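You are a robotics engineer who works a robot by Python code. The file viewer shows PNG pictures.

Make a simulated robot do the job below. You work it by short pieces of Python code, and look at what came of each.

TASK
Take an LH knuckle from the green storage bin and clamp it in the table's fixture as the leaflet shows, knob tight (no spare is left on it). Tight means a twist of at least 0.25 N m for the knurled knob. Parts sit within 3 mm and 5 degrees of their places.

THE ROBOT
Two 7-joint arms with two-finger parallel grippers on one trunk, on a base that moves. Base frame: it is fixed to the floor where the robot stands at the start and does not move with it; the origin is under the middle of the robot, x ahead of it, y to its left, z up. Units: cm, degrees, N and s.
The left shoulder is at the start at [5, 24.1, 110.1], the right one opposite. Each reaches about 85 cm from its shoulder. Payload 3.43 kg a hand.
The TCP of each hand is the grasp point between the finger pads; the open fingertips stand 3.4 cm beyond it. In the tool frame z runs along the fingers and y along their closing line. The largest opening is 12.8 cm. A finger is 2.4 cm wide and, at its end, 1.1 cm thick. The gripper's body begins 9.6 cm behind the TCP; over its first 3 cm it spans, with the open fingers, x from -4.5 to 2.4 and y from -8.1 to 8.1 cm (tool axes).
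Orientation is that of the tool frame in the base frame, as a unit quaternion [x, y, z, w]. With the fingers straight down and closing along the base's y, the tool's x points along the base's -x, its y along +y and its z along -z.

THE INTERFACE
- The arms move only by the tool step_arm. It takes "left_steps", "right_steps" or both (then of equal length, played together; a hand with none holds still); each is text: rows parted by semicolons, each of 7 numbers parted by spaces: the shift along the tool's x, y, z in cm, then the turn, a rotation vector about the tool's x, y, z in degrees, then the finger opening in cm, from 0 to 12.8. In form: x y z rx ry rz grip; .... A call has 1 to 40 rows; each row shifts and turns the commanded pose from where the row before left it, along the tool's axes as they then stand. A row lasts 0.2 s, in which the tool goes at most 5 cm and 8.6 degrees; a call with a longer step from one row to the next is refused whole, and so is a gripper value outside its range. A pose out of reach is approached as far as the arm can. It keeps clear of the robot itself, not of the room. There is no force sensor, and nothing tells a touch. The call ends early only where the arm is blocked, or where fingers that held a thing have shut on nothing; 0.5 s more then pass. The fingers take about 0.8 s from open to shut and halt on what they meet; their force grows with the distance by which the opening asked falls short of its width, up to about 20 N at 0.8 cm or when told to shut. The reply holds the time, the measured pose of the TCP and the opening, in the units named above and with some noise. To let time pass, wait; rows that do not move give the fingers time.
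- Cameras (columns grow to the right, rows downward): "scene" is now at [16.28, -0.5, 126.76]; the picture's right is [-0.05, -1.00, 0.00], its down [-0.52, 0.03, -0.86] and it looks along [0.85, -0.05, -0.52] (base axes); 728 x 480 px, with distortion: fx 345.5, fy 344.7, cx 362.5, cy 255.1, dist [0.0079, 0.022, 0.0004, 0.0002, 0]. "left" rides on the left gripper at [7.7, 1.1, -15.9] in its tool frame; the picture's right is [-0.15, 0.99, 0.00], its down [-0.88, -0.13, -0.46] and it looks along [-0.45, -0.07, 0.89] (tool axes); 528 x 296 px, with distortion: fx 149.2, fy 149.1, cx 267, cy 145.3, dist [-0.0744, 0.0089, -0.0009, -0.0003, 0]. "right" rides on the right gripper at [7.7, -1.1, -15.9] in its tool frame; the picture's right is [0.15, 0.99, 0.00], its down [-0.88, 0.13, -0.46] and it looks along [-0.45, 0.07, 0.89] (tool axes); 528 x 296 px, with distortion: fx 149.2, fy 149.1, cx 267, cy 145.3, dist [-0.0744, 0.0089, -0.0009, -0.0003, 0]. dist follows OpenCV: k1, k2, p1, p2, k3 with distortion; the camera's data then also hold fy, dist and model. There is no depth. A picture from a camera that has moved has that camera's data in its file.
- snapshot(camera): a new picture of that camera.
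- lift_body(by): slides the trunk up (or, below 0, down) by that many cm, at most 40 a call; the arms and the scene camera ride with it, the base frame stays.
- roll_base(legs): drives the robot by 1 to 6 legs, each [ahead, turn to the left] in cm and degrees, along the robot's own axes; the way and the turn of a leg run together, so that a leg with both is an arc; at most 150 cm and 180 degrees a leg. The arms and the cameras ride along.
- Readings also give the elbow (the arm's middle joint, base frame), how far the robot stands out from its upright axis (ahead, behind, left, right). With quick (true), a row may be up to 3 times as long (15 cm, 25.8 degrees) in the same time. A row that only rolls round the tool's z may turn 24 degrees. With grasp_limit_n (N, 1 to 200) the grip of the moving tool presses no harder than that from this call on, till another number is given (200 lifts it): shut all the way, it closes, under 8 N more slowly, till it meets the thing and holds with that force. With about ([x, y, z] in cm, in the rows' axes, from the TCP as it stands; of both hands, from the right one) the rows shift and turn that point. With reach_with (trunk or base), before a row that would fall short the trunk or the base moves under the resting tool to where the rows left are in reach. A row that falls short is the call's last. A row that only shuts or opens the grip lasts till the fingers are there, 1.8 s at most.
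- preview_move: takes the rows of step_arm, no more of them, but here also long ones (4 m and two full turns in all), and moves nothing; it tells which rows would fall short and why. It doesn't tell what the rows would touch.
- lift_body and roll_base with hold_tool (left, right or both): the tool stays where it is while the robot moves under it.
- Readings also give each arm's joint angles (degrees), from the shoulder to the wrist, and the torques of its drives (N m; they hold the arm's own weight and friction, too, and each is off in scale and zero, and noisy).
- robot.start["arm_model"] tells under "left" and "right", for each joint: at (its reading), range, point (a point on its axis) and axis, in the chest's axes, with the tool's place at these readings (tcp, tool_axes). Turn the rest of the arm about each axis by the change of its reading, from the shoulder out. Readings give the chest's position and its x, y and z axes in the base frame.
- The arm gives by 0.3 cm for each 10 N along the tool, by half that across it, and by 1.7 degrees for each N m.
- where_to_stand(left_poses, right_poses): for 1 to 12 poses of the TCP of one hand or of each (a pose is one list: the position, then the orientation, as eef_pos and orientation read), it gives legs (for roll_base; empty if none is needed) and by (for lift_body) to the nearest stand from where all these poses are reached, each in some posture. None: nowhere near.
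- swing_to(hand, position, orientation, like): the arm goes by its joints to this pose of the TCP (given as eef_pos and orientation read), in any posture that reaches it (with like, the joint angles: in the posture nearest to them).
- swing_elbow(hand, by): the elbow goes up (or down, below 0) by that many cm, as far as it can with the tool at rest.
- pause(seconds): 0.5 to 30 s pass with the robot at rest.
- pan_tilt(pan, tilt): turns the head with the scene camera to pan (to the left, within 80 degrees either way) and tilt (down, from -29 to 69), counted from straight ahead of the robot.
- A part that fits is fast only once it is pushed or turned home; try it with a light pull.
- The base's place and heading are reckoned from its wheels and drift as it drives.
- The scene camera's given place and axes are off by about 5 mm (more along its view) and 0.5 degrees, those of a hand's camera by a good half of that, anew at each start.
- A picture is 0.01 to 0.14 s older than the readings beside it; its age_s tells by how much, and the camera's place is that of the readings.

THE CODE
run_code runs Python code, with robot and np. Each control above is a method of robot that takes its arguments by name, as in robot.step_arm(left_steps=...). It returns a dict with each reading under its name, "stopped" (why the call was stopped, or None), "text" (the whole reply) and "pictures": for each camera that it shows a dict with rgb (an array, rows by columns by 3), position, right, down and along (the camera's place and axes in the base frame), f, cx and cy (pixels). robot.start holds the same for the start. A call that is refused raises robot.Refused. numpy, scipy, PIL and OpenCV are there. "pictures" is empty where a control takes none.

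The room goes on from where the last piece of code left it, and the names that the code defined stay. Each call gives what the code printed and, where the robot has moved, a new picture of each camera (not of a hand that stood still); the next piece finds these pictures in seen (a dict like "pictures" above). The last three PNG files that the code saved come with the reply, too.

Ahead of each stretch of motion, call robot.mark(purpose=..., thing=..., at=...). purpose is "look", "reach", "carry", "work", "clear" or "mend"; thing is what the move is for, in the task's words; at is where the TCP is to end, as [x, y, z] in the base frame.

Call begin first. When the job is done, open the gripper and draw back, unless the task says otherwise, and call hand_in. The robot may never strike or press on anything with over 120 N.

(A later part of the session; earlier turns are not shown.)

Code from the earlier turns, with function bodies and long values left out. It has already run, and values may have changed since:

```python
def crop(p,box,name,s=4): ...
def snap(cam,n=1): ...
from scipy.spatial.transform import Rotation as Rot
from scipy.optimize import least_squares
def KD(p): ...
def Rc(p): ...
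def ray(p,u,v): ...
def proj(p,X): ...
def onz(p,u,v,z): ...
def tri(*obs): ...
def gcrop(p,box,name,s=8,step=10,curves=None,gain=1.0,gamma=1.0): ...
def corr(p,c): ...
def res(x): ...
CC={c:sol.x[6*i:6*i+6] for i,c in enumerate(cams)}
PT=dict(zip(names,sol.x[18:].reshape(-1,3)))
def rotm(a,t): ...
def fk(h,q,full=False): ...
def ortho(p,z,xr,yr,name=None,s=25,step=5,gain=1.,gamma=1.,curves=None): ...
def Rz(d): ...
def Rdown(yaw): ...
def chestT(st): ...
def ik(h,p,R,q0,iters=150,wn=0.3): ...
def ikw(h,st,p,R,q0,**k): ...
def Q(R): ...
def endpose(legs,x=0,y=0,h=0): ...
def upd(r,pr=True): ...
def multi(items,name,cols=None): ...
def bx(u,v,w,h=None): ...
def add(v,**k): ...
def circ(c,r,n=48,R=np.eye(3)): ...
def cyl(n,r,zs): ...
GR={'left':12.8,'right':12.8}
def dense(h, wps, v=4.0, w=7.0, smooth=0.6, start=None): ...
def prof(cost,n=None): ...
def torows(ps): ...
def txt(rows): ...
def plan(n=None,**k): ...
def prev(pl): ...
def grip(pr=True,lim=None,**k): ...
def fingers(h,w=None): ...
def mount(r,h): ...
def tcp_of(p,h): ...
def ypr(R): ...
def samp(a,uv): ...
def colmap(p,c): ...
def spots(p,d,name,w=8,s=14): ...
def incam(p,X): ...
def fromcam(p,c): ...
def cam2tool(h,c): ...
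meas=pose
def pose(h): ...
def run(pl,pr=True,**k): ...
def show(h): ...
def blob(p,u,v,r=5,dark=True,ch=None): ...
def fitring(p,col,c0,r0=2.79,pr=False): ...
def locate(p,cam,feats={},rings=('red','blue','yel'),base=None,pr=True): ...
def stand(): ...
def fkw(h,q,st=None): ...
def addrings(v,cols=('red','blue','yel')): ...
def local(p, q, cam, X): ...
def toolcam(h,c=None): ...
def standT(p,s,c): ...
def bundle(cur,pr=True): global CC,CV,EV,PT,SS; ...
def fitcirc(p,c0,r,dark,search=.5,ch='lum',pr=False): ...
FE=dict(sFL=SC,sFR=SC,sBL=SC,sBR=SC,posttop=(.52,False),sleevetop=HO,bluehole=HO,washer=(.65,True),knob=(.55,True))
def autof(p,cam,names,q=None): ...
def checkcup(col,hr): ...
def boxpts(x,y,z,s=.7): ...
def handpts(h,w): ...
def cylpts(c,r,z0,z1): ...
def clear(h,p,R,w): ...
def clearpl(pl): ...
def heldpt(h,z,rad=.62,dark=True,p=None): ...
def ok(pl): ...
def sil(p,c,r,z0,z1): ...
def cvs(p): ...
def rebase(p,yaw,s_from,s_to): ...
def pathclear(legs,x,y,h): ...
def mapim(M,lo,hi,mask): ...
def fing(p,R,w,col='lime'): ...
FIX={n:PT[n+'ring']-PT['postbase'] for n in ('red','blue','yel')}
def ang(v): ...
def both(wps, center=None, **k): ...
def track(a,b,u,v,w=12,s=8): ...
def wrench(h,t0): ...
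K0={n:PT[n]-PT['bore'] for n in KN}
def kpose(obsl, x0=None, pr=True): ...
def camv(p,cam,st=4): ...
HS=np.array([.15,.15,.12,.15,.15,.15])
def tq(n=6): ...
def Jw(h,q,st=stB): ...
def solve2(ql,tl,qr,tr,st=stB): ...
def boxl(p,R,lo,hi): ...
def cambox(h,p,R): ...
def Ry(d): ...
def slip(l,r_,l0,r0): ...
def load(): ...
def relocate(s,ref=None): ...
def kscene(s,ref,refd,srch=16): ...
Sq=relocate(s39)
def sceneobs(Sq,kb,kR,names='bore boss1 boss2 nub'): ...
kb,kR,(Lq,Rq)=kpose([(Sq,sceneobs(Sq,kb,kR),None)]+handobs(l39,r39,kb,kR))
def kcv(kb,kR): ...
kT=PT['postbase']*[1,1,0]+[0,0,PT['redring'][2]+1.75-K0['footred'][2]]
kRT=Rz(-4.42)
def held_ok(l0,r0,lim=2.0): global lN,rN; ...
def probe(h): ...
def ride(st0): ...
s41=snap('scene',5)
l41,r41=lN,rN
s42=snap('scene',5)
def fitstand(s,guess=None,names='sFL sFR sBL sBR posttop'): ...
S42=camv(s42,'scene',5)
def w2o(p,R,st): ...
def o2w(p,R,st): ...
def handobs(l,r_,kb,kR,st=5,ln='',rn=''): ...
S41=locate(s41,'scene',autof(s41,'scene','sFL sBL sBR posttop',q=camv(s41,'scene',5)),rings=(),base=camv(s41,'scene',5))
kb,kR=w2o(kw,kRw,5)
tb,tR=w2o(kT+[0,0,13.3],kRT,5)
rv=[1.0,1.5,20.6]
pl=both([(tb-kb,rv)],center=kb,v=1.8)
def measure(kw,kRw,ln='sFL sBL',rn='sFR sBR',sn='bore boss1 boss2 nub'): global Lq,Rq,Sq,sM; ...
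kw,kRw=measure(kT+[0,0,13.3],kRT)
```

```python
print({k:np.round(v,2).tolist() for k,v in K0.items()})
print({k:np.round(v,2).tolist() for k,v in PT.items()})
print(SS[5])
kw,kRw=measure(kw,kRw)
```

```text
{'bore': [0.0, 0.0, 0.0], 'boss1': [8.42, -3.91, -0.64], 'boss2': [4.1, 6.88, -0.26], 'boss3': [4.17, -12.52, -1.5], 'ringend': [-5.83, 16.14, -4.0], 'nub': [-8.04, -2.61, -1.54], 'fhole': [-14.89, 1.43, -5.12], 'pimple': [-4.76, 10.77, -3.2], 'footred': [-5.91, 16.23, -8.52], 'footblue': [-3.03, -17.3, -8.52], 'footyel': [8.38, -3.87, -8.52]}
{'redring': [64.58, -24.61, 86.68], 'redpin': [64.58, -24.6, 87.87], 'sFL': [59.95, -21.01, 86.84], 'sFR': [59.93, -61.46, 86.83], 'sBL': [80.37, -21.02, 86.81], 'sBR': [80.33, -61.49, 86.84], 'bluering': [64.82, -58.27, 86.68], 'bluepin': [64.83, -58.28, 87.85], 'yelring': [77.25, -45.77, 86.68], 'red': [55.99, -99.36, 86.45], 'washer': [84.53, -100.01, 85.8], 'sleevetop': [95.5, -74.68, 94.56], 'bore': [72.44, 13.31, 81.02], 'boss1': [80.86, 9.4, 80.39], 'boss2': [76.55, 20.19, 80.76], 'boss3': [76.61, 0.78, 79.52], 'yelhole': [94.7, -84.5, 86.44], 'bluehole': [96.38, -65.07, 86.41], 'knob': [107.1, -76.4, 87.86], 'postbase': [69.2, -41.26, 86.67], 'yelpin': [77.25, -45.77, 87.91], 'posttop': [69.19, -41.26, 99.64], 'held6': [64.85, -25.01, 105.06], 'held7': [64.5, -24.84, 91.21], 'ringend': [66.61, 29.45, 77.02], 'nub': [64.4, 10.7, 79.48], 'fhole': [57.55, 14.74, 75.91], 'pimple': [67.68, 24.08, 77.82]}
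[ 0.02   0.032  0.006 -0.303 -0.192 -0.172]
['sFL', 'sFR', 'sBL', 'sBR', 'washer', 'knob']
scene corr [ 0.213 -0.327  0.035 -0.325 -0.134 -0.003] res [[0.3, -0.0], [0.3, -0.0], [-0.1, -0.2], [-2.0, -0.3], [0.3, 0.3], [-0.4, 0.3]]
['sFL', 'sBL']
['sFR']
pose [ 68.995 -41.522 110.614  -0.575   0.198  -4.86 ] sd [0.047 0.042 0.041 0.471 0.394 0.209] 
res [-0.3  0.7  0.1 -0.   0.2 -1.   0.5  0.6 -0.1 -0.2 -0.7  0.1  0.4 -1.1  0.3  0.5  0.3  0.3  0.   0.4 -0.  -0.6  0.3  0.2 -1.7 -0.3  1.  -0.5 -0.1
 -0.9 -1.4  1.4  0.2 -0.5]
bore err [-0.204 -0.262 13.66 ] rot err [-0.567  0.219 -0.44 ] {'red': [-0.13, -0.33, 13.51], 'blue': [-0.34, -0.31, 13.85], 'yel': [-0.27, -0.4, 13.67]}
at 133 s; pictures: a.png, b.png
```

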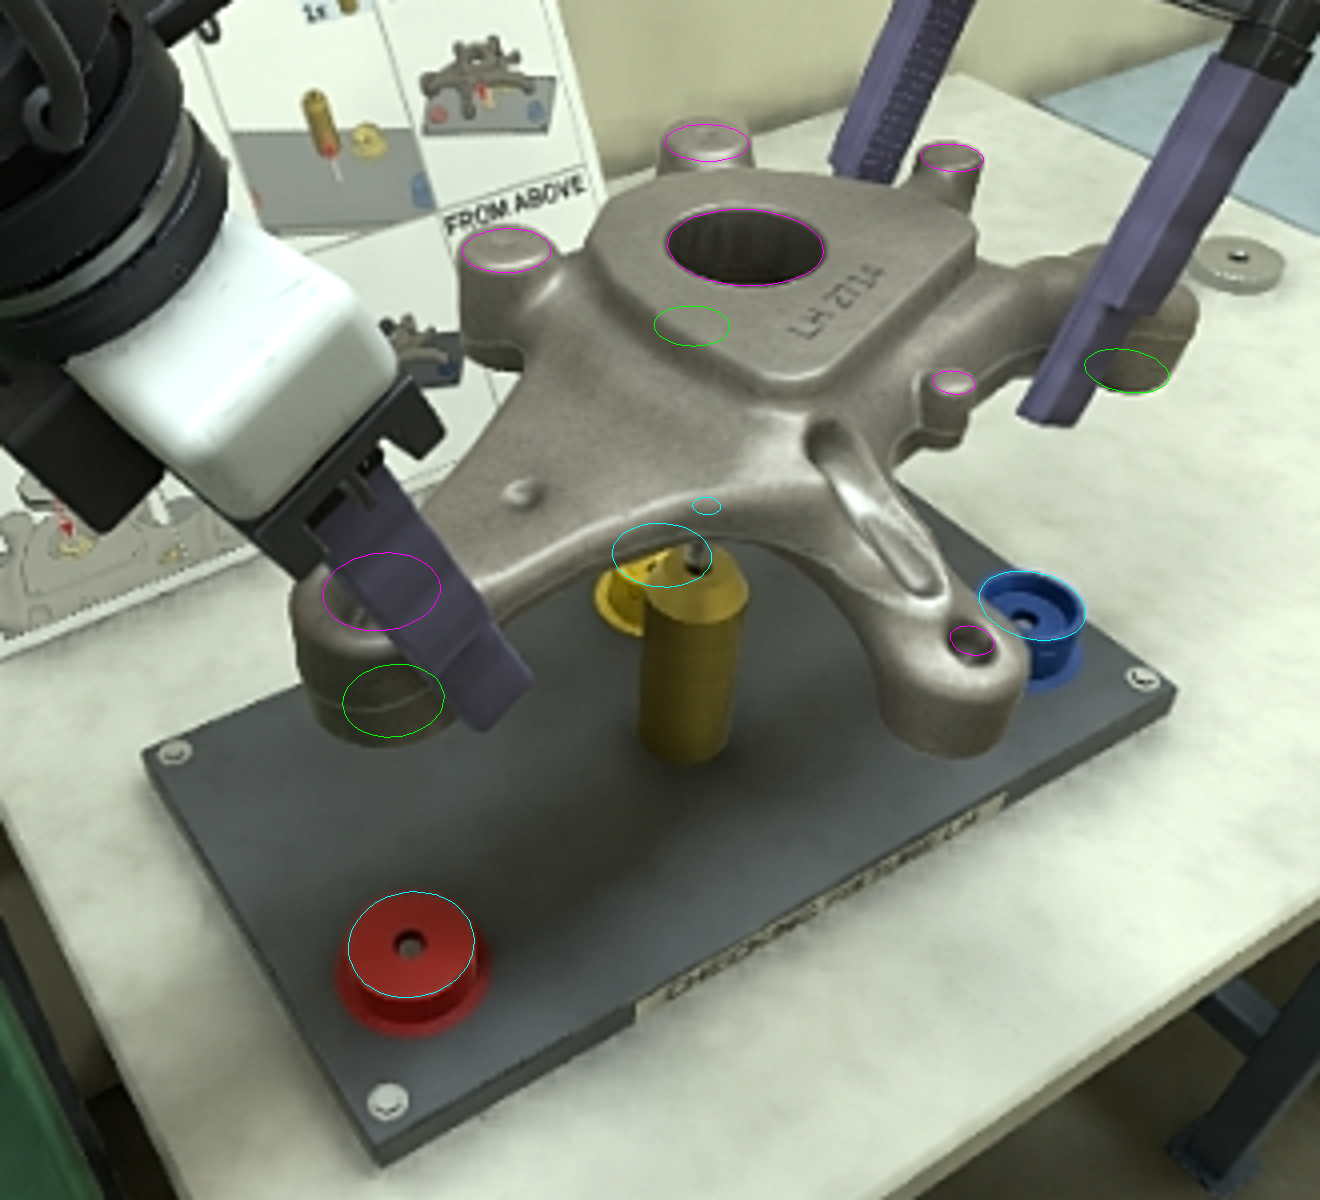

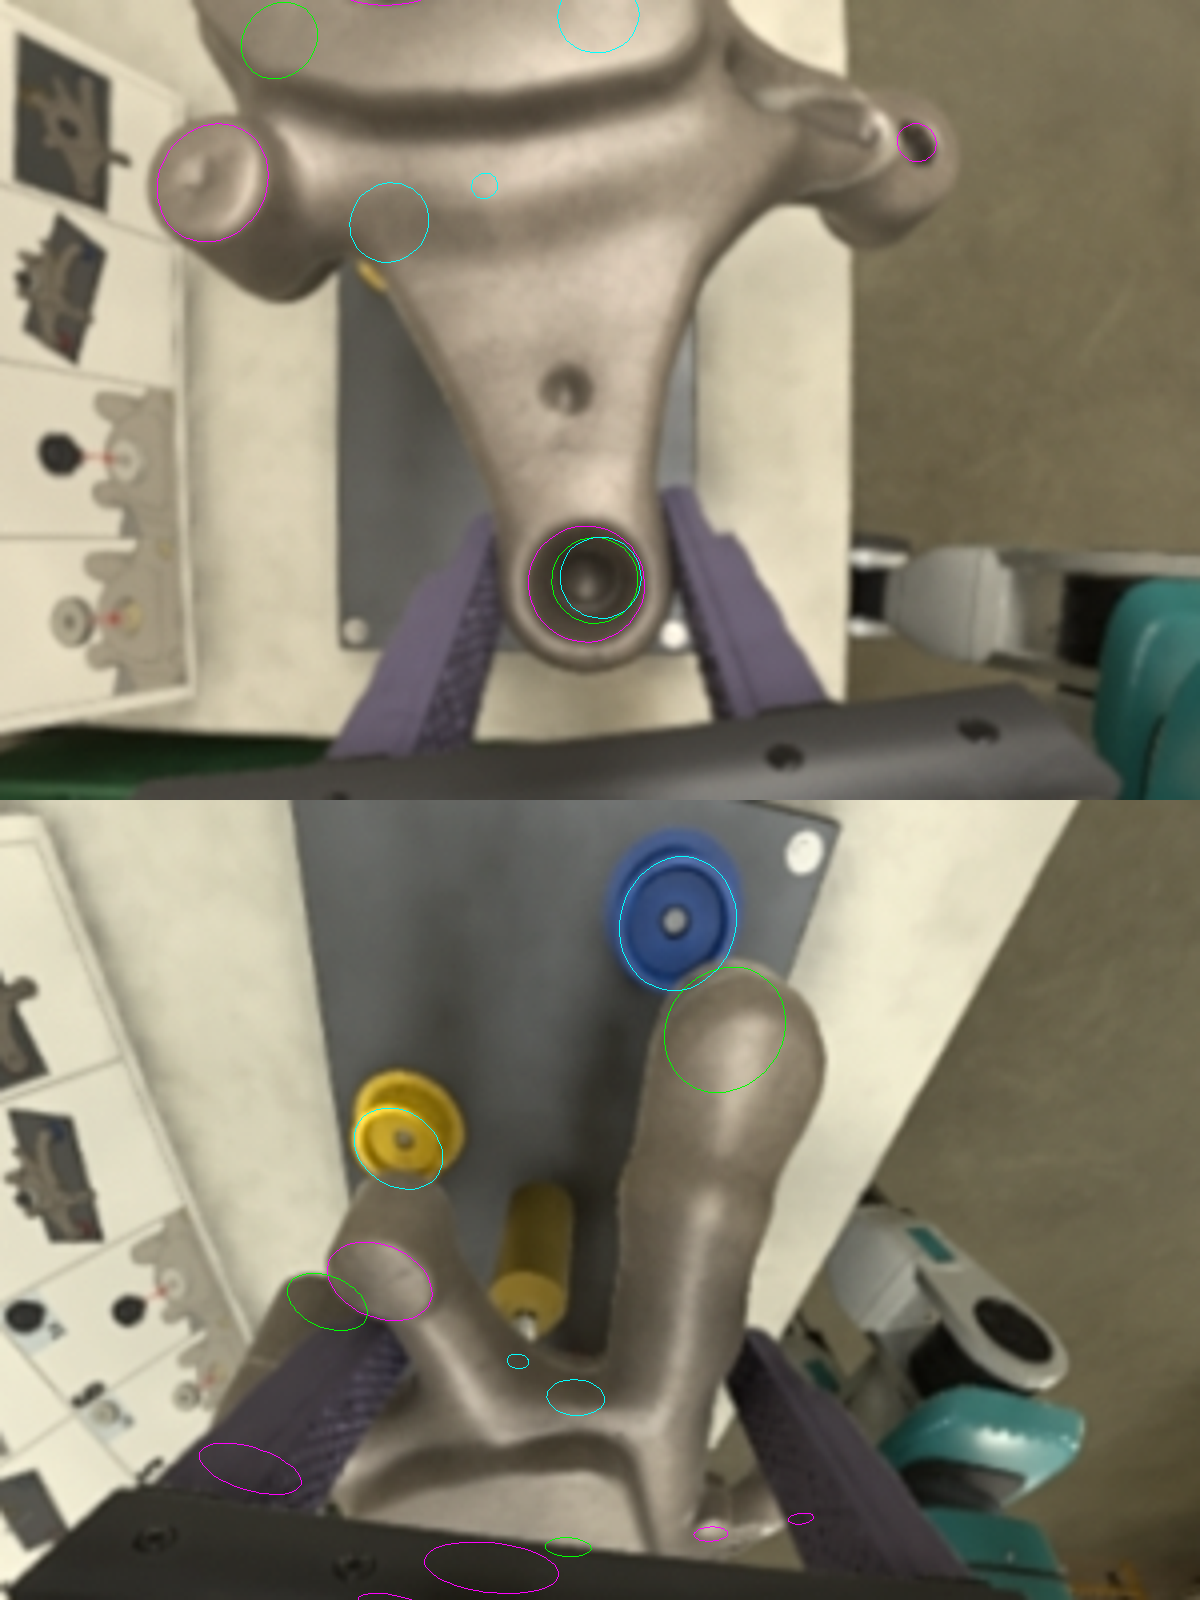

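```python
co,_=w2o(kw,np.eye(3),5)
pl=both([([0.23,0.27,-3.0],[0.54,-0.1,0.46]),([0.24,0.26,-7.5],[0.54,-0.1,0.46]),([0.25,0.25,-11.0],[0.54,-0.1,0.46],2.5)],center=co,v=5)
print(len(pl['left']), ok(pl))
print(np.round(pl['left'],2))
```

```text
rows [5, 5] every row is in reach
5 True
[[-0.77 -0.08  1.31  0.2  -0.27 -0.18  0.  ]
 [-1.46 -0.15  2.65  0.18 -0.24 -0.16  0.  ]
 [-1.68 -0.13  3.3   0.    0.    0.    0.  ]
 [-0.79 -0.05  1.6   0.    0.    0.    0.  ]
 [-0.37 -0.02  0.74  0.    0.    0.    0.  ]]
at 133 s; pictures: scene
```

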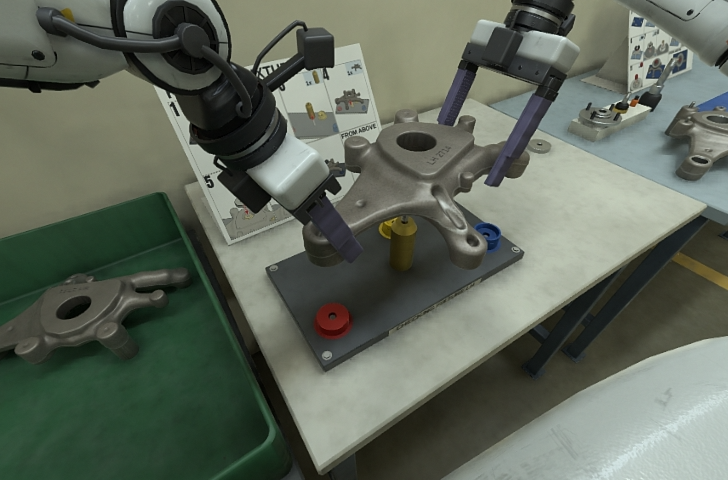

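```python
robot.mark(purpose="carry",thing="LH knuckle",at=[67.3,-49.2,95.0])
pl=both([([0.23,0.27,-3.0],[0.54,-0.1,0.46]),([0.24,0.26,-7.0],[0.54,-0.1,0.46]),([0.25,0.25,-11.0],[0.54,-0.1,0.46],0.9)],center=co,v=1.2)
print(len(pl['left']))
r=run(pl)
kw2=kw+[0.25,0.25,-11]; kR2=Rot.from_rotvec([0.54,-0.1,0.46],degrees=True).as_matrix()@kRw
kw,kRw=measure(kw2,kR2)
```

```text
13
left t 135.5 cmd [ 64.63 -25.85  96.27] [100.1  26.5   1.5] off [ 0.03  0.67 -0.73] [ 2.36  0.22 -0.46] w 5.32 chestz 119.02 
   q [113.9, -2.5, -120.8, 88.3, -60.0, 37.7, -1.0] tq [19.72, 1.76, 14.44, -6.49, 0.49, -6.54, 0.29]
right t 135.5 cmd [ 67.39 -49.2   98.25] [ 92.6 -27.3  -0.1] off [ 0.06 -1.24 -0.96] [-2.77  1.45 -0.78] w 10.73 chestz 119.02 
   q [86.7, 66.0, -85.3, 74.9, 112.8, -91.0, -86.1] tq [18.78, -6.46, 15.11, 6.22, 6.91, 0.35, 0.05]
['sFL', 'sFR', 'washer', 'knob']
scene corr [ 0.226 -0.259  0.068 -0.24  -0.114  0.001] res [[0.0, -0.1], [0.3, -0.2], [-0.4, 0.2], [0.1, 0.0]]
['sBL']
['sFR']
pose [ 69.218 -41.319  99.492   0.091  -0.287  -4.004] sd [0.049 0.042 0.055 0.5   0.461 0.219] 
res [-0.8  0.7  0.  -0.7 -0.1 -0.6 -0.4  0.   0.2 -0.5 -0.8 -0.2  0.  -0.7  0.4  1.1  0.8  0.  -0.4 -0.3  1.1 -0.  -1.2 -0.2  0.6 -1.5 -0.3 -2.3  0.3
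  0.5 -0.1 -0.7]
bore err [ 0.02  -0.058  2.538] rot err [ 0.08  -0.29   0.416] {'red': [-0.08, -0.09, 2.54], 'blue': [0.21, -0.08, 2.49], 'yel': [0.1, 0.02, 2.57]}
at 135 s; pictures: scene, right, left, a.png, b.png
```

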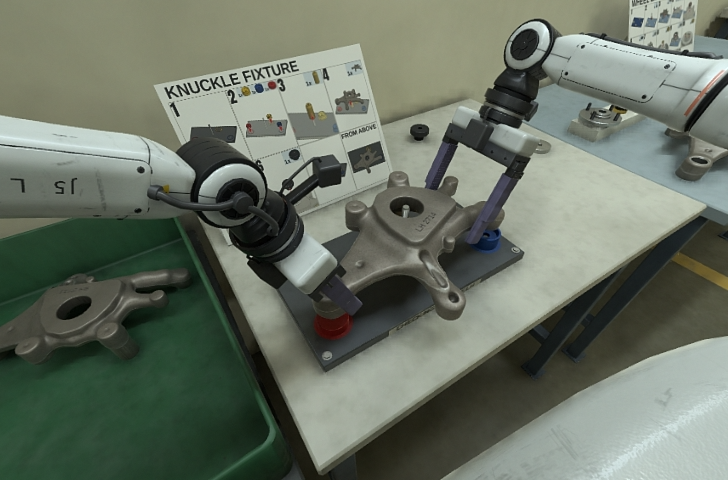

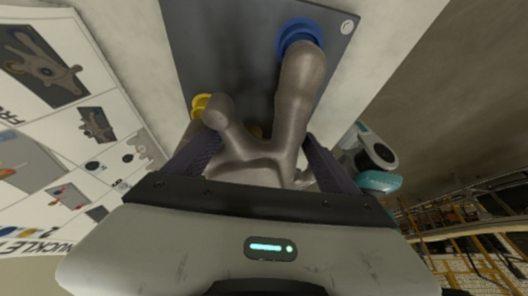

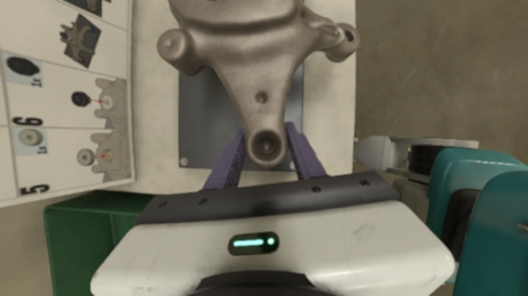

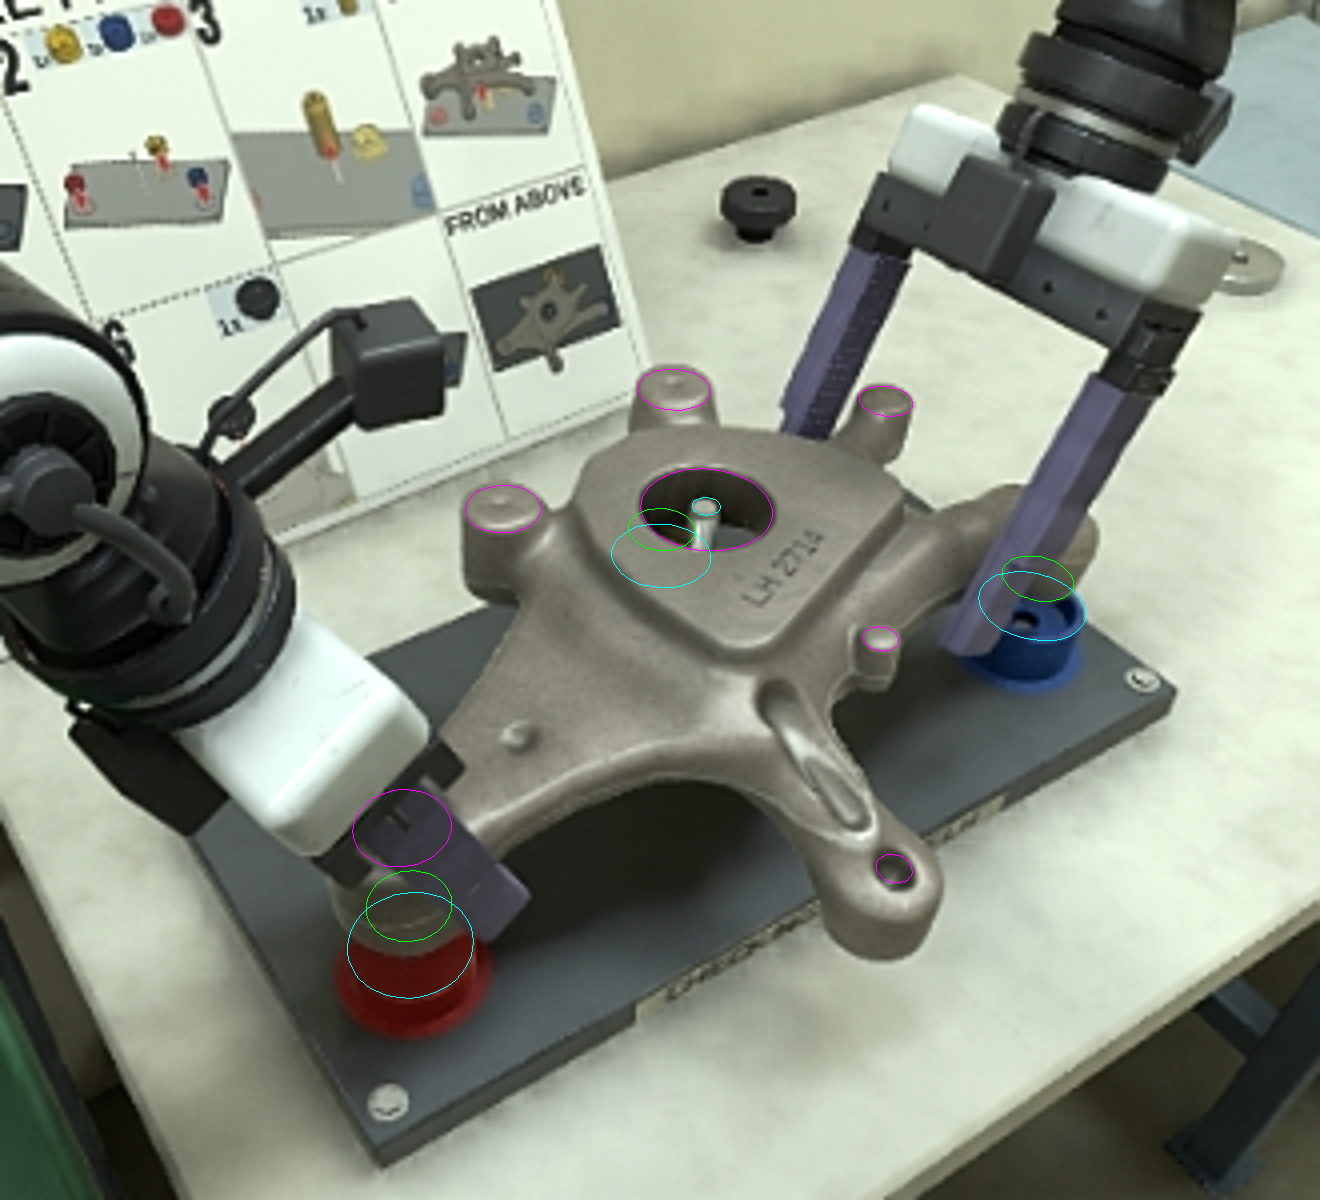

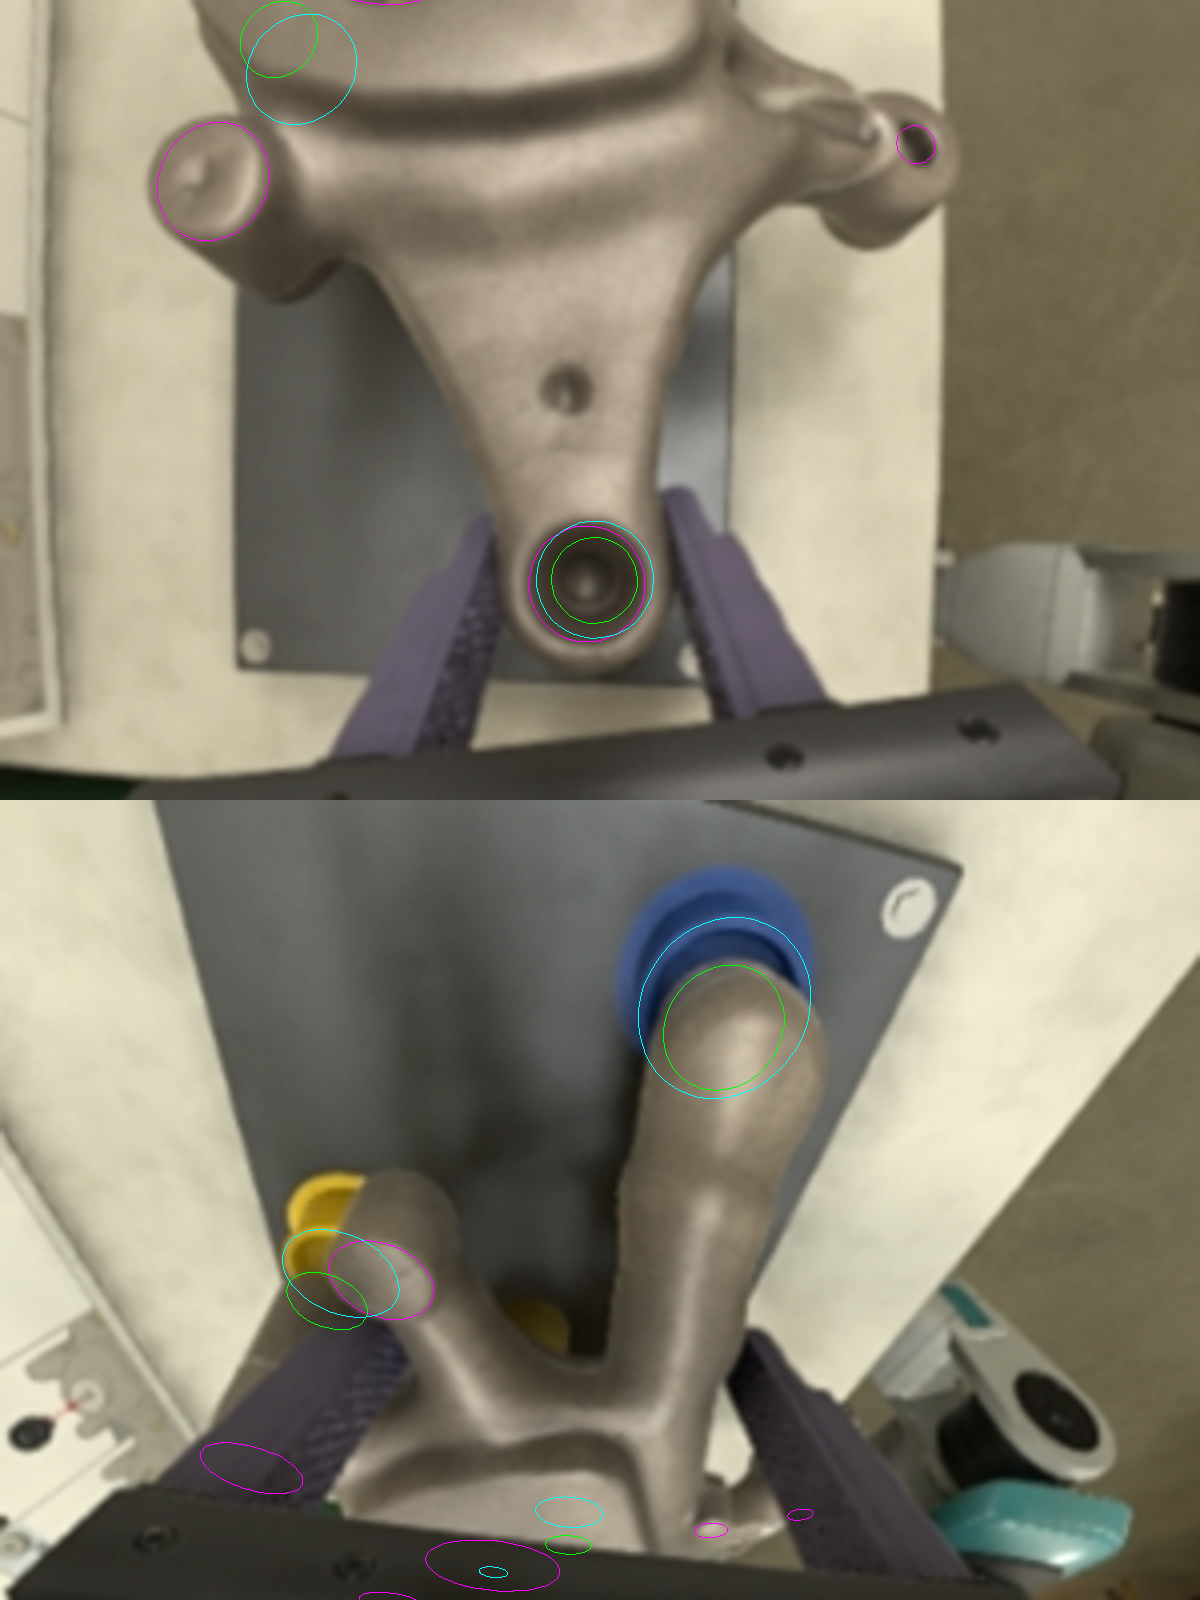

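```python
co,_=w2o(kw,np.eye(3),5)
pl=both([([-0.04,0.05,-0.9],[0,0.1,-0.35]),([-0.04,0.05,-3.2],[0,0.1,-0.35])],center=co,v=0.55)
print(len(pl['left']))
r=run(pl)
kw,kRw=measure(kT.copy(),kRT.copy())
```

```text
8
left t 137.3 cmd [ 64.68 -25.77  93.08] [99.8 26.5  1.6] off [ 0.01  0.64 -0.24] [ 1.82  0.52 -0.46] w 5.32 chestz 118.93 
   q [111.2, -3.6, -123.5, 87.3, -60.3, 34.4, -2.2] tq [18.34, 0.7, 12.25, -5.41, 0.37, -5.61, 0.22]
right t 137.3 cmd [ 67.3  -49.14  95.05] [ 92.2 -27.3   0. ] off [ 0.07 -1.35 -0.22] [-2.83  1.7  -0.78] w 10.74 chestz 118.93 
   q [83.6, 65.6, -85.5, 74.4, 112.4, -88.4, -87.2] tq [14.13, -7.0, 11.26, 6.7, 6.2, 0.08, -0.3]
['sFL', 'sFR', 'sBL', 'sBR', 'washer', 'knob']
scene corr [ 0.157 -0.206 -0.112 -0.154 -0.113  0.096] res [[0.7, 0.1], [0.4, -0.2], [-3.0, -0.2], [-2.8, -0.0], [0.1, 0.3], [0.2, 0.1]]
['sFL', 'sBL']
['sFR']
pose [ 69.21  -41.273  96.987   0.566  -0.325  -4.428] sd [0.044 0.037 0.056 0.578 0.514 0.194] 
res [-0.5  0.6 -0.  -0.3 -0.1 -2.2 -0.7  0.6  0.1 -0.4 -0.  -1.3 -0.5  1.9  0.6 -0.4  0.5  0.2 -0.2 -0.3  0.1  1.1  0.1 -0.4  0.7  0.5  0.2 -2.3 -0.4
  0.6  0.2 -0.5]
bore err [ 0.012 -0.012  0.034] rot err [ 0.553 -0.346 -0.008] {'red': [0.05, 0.06, 0.17], 'blue': [0.08, 0.07, -0.16], 'yel': [0.07, 0.08, 0.04]}
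at 137 s; pictures: scene, right, left, a.png, b.png
```

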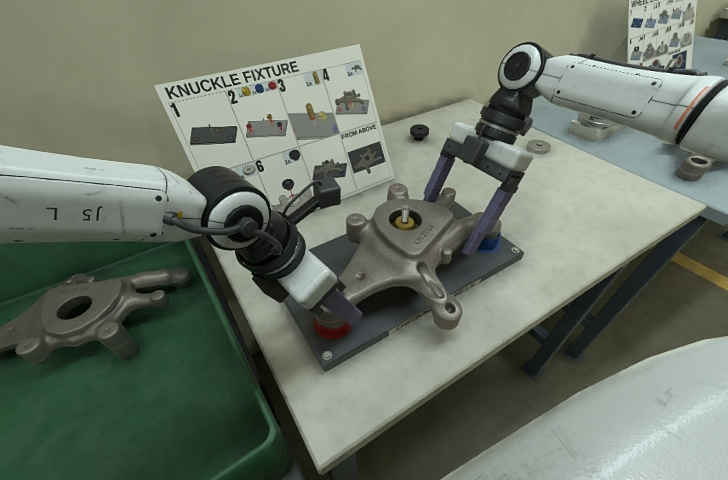

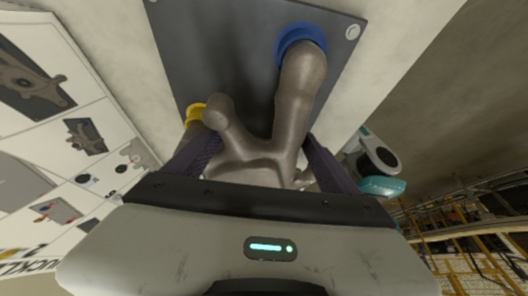

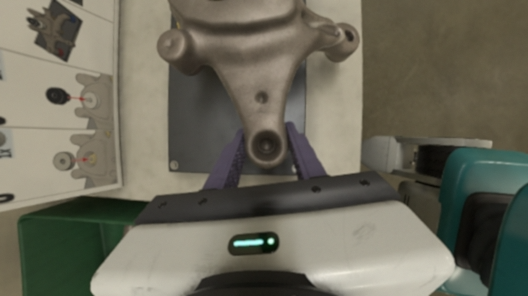

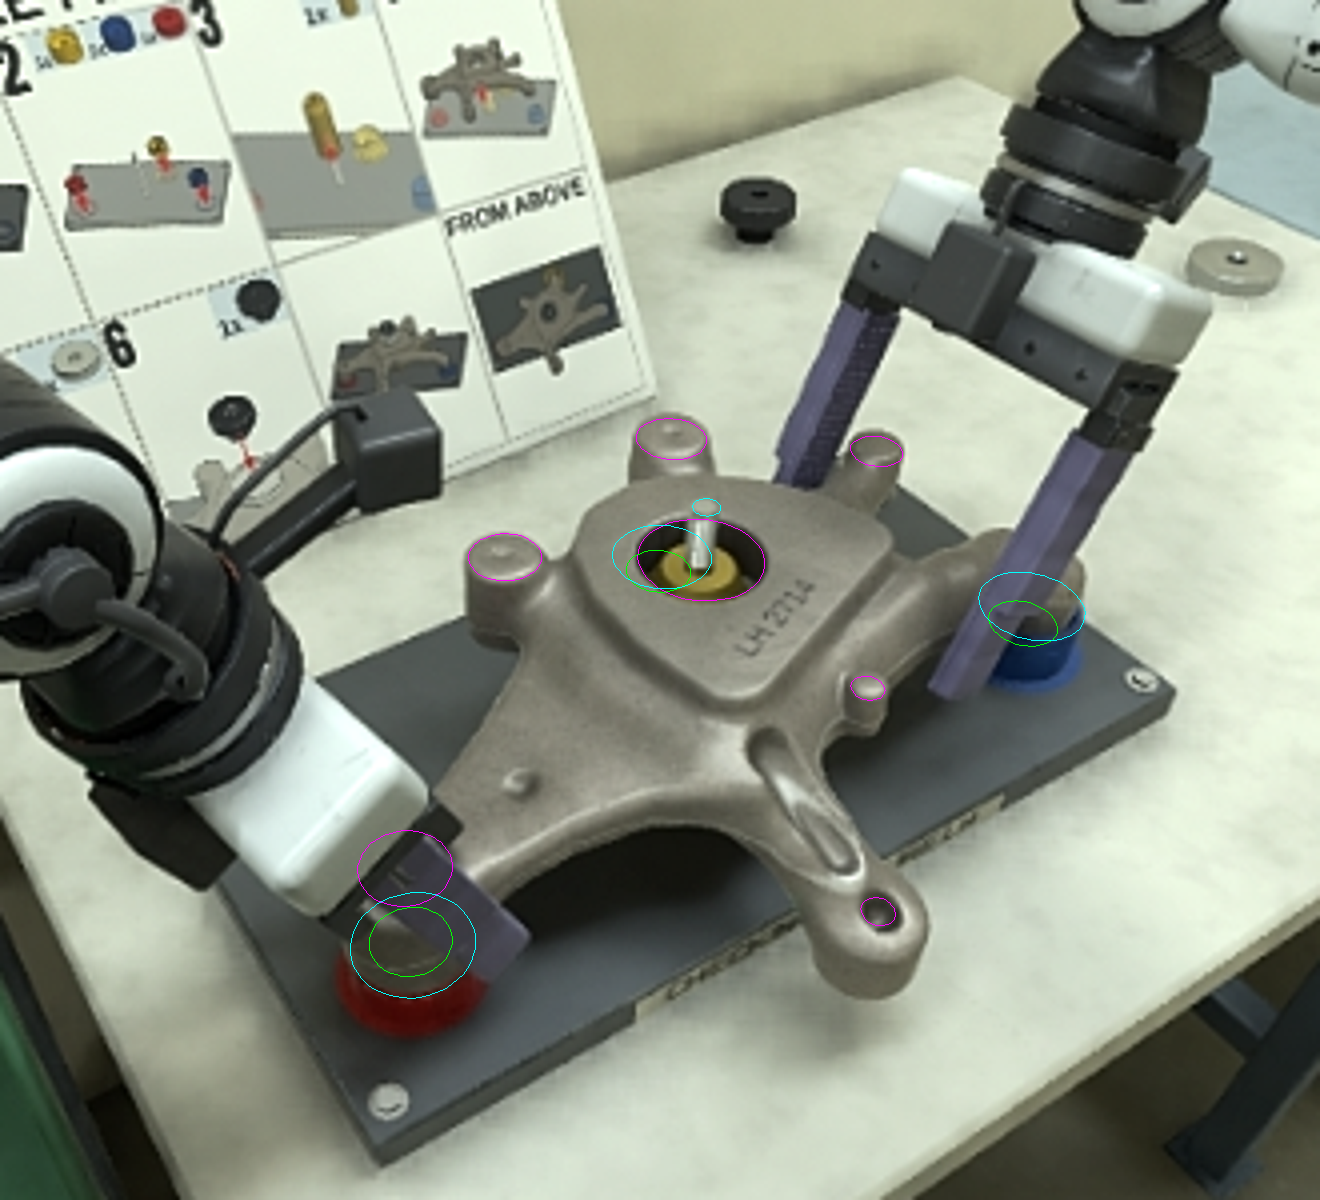

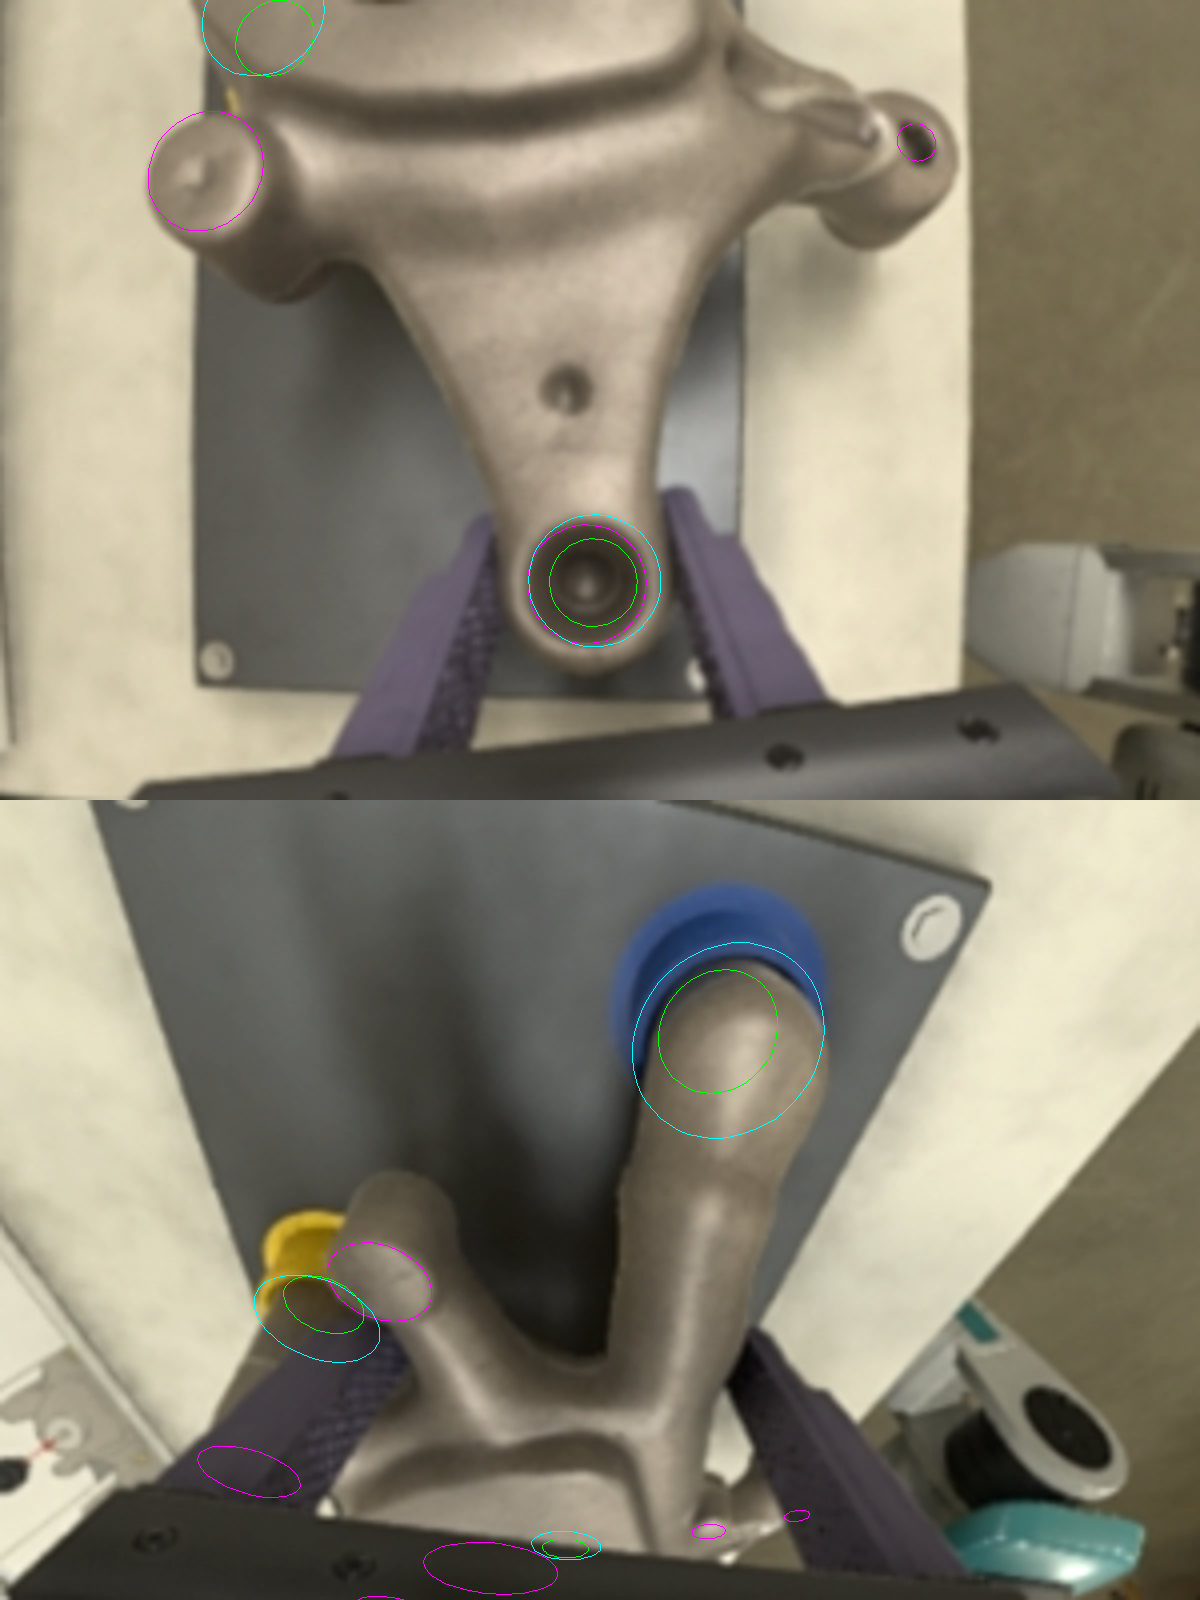

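```python
W=np.array([84.5,-100,88.4]); KN=np.array([107.1,-76.4,89.3]); PO=np.array([69.2,-41.26,102.5])
qR=[105,55,-105,62,100,-90,10]
for st in [(29,-54,50,110),(29,-58,50,110),(29,-60,55,110),(28,-58,55,110),(29,-58,45,110),(26,-58,60,110),(29,-58,50,114),(29,-58,50,119),(23,-58,75,112)]:
    print(st)
    for n,p,yaw in (('W',W,-30),('K',KN,0),('P',PO,80)):
        q,e,mg,el=ikw('right',st,p,Rdown(yaw),qR); print('  ',n,np.round(q),np.round(e,2),np.round(mg),np.round(el))
```

```text
(29, -54, 50, 110)
   W [ 69. 137. -90.  83. 107. -78.  25.] 0.0 10.0 [ 55. -95. 118.]
   K [ 99.  84. -93.  47.  87. -94.  13.] 0.0 21.0 [ 78. -81. 111.]
   P [ 129.   55. -104.  119.  119.  -96.   33.] 0.0 19.0 [ 79. -69. 122.]
(29, -58, 50, 110)
   W [ 69. 137. -88.  91. 105. -78.  33.] 0.0 10.0 [ 55. -99. 118.]
   K [ 99.  81. -95.  50.  88. -94.  19.] 0.0 21.0 [ 78. -84. 111.]
   P [ 127.   47. -104.  112.  118.  -94.   32.] 0.0 21.0 [ 79. -70. 123.]
(29, -60, 55, 110)
   W [ 69. 144. -90.  93. 107. -76.  33.] 0.0 3.0 [ 55. -99. 119.]
   K [ 96.  89. -89.  55.  86. -95.  21.] 0.0 20.0 [ 78. -85. 110.]
   P [ 128.   51. -105.  113.  117.  -95.   35.] 0.0 20.0 [ 80. -69. 123.]
(28, -58, 55, 110)
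   W [ 69. 142. -91.  88. 107. -77.  29.] 0.0 5.0 [ 55. -97. 118.]
   K [ 97.  88. -90.  49.  86. -95.  16.] 0.0 20.0 [ 78. -83. 110.]
   P [ 129.   55. -105.  115.  117.  -97.   33.] 0.0 18.0 [ 79. -69. 122.]
(29, -58, 45, 110)
   W [ 68. 131. -84.  92. 104. -79.  36.] 0.0 16.0 [  55. -101.  117.]
   K [ 99.  72. -98.  46.  92. -92.  18.] 0.0 23.0 [ 78. -84. 112.]
   P [ 126.   40. -104.  107.  118.  -92.   29.] 0.0 23.0 [ 77. -70. 124.]
(26, -58, 60, 110)
   W [ 69. 144. -94.  81. 110. -77.  24.] 0.0 3.0 [ 56. -95. 118.]
   K [ 96.  90. -88.  39.  83. -95.   9.] 0.0 20.0 [ 77. -79. 110.]
   P [ 131.   64. -106.  117.  115. -101.   33.] 0.0 14.0 [ 79. -69. 120.]
(29, -58, 50, 114)
   W [ 68. 136. -94.  91. 106. -70.  32.] 0.0 11.0 [ 56. -99. 122.]
   K [ 91.  82. -93.  51.  92. -88.  19.] 0.0 27.0 [ 78. -84. 114.]
   P [ 122.   49. -104.  115.  113.  -91.   34.] 0.0 24.0 [ 80. -69. 125.]
(29, -58, 50, 119)
   W [  66.  132. -103.   90.  108.  -60.   32.] 0.0 15.0 [ 58. -99. 126.]
   K [ 81.  80. -92.  49.  96. -80.  18.] 0.0 35.0 [ 78. -84. 118.]
   P [ 114.   50. -104.  118.  105.  -87.   36.] 0.0 26.0 [ 81. -69. 127.]
(23, -58, 75, 112)
   W [ 106.  147.  -73.   60.   65. -104.   10.] 4.79 0.0 [ 59. -88. 106.]
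   K [117. 100. -89.  19.  62. -95.  -8.] 2.25 17.0 [ 77. -70. 111.]
   P [  98.   92.  -67.  125.  109. -115.   32.] 0.0 0.0 [ 78. -67. 113.]
at 137 s; pictures: none, as the robot has not moved
```

```python
robot.mark(purpose="clear",thing="LH knuckle",at=[50.0,-55.0,109.0])
ml,mr=meas('left'),meas('right')
print(ml[0],ypr(ml[1]),mr[0],ypr(mr[1]))
GR['left']=0; GR['right']=0
pl=plan(n=3,left=[(ml[0],ml[1],0)],right=[(mr[0],mr[1],0)])
pl['left']=list(pl['left'])+[np.r_[np.zeros(6),8.0]]; pl['right']=list(pl['right'])+[np.r_[np.zeros(6),12.8]]
print(np.round(pl['left'],2),np.round(pl['right'],2))
r=run(pl)
kw,kRw=measure(kT.copy(),kRT.copy())
```

```text
[ 64.688 -25.134  92.838] [99.451 24.622  1.825] [ 67.375 -50.484  94.825] [ 90.563 -24.479   1.982]
[[-0.17 -0.03 -0.02 -0.1  -0.47  0.07  0.  ]
 [-0.33 -0.06 -0.03 -0.19 -0.94  0.13  0.  ]
 [-0.17 -0.03 -0.01 -0.1  -0.47  0.07  0.  ]
 [ 0.    0.    0.    0.    0.    0.    8.  ]] [[ 0.33 -0.01 -0.1  -0.31  0.69  0.38  0.  ]
 [ 0.65 -0.01 -0.2  -0.63  1.38  0.76  0.  ]
 [ 0.33 -0.01 -0.09 -0.31  0.69  0.38  0.  ]
 [ 0.    0.    0.    0.    0.    0.   12.8 ]]
left t 138.8 cmd [ 64.69 -25.13  92.84] [99.5 24.6  1.8] off [ 0.03 -0.15  0.31] [-0.05 -0.17 -0.09] w 8.04 chestz 118.92 
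   q [111.2, -3.8, -123.1, 86.8, -60.1, 34.8, -2.4] tq [15.29, 3.41, 4.87, -1.34, 0.0, -0.54, 0.05]
right t 138.8 cmd [ 67.37 -50.48  94.82] [ 90.6 -24.5   2. ] off [ 0.14 -0.08  0.44] [-0.02  0.19 -0.05] w 12.8 chestz 118.92 
   q [83.9, 65.0, -85.2, 73.2, 112.3, -89.4, -87.3] tq [10.63, 0.74, 6.52, -0.22, 0.36, -0.04, 0.0]
['sFL', 'sFR', 'sBL', 'sBR', 'washer', 'knob']
scene corr [ 0.173 -0.06  -0.112 -0.072 -0.083  0.033] res [[0.2, 0.3], [0.5, -0.2], [-0.1, -0.3], [-3.0, -0.1], [-0.1, 0.3], [0.2, -0.0]]
['sFL', 'sBL']
['sFR']
pose [ 69.218 -41.291  96.92   -0.274   0.723  -4.379] sd [0.042 0.035 0.051 0.446 0.457 0.193] 
res [-0.3  0.7  0.1  0.  -0.2 -1.2 -0.  -0.1  0.1 -0.3 -0.6  0.1 -0.2 -0.7  0.5  0.1 -0.   0.4  0.4  0.2 -0.2 -0.3  1.2 -0.2 -1.6  0.   0.6 -0.9 -0.3
 -1.8 -0.3  0.5  0.1 -0.6]
bore err [ 0.02  -0.03  -0.033] rot err [-0.246  0.733  0.041] {'red': [-0.12, -0.08, -0.04], 'blue': [-0.05, -0.07, 0.1], 'yel': [-0.08, -0.05, -0.12]}
at 139 s; pictures: scene, right, left, a.png, b.png
```

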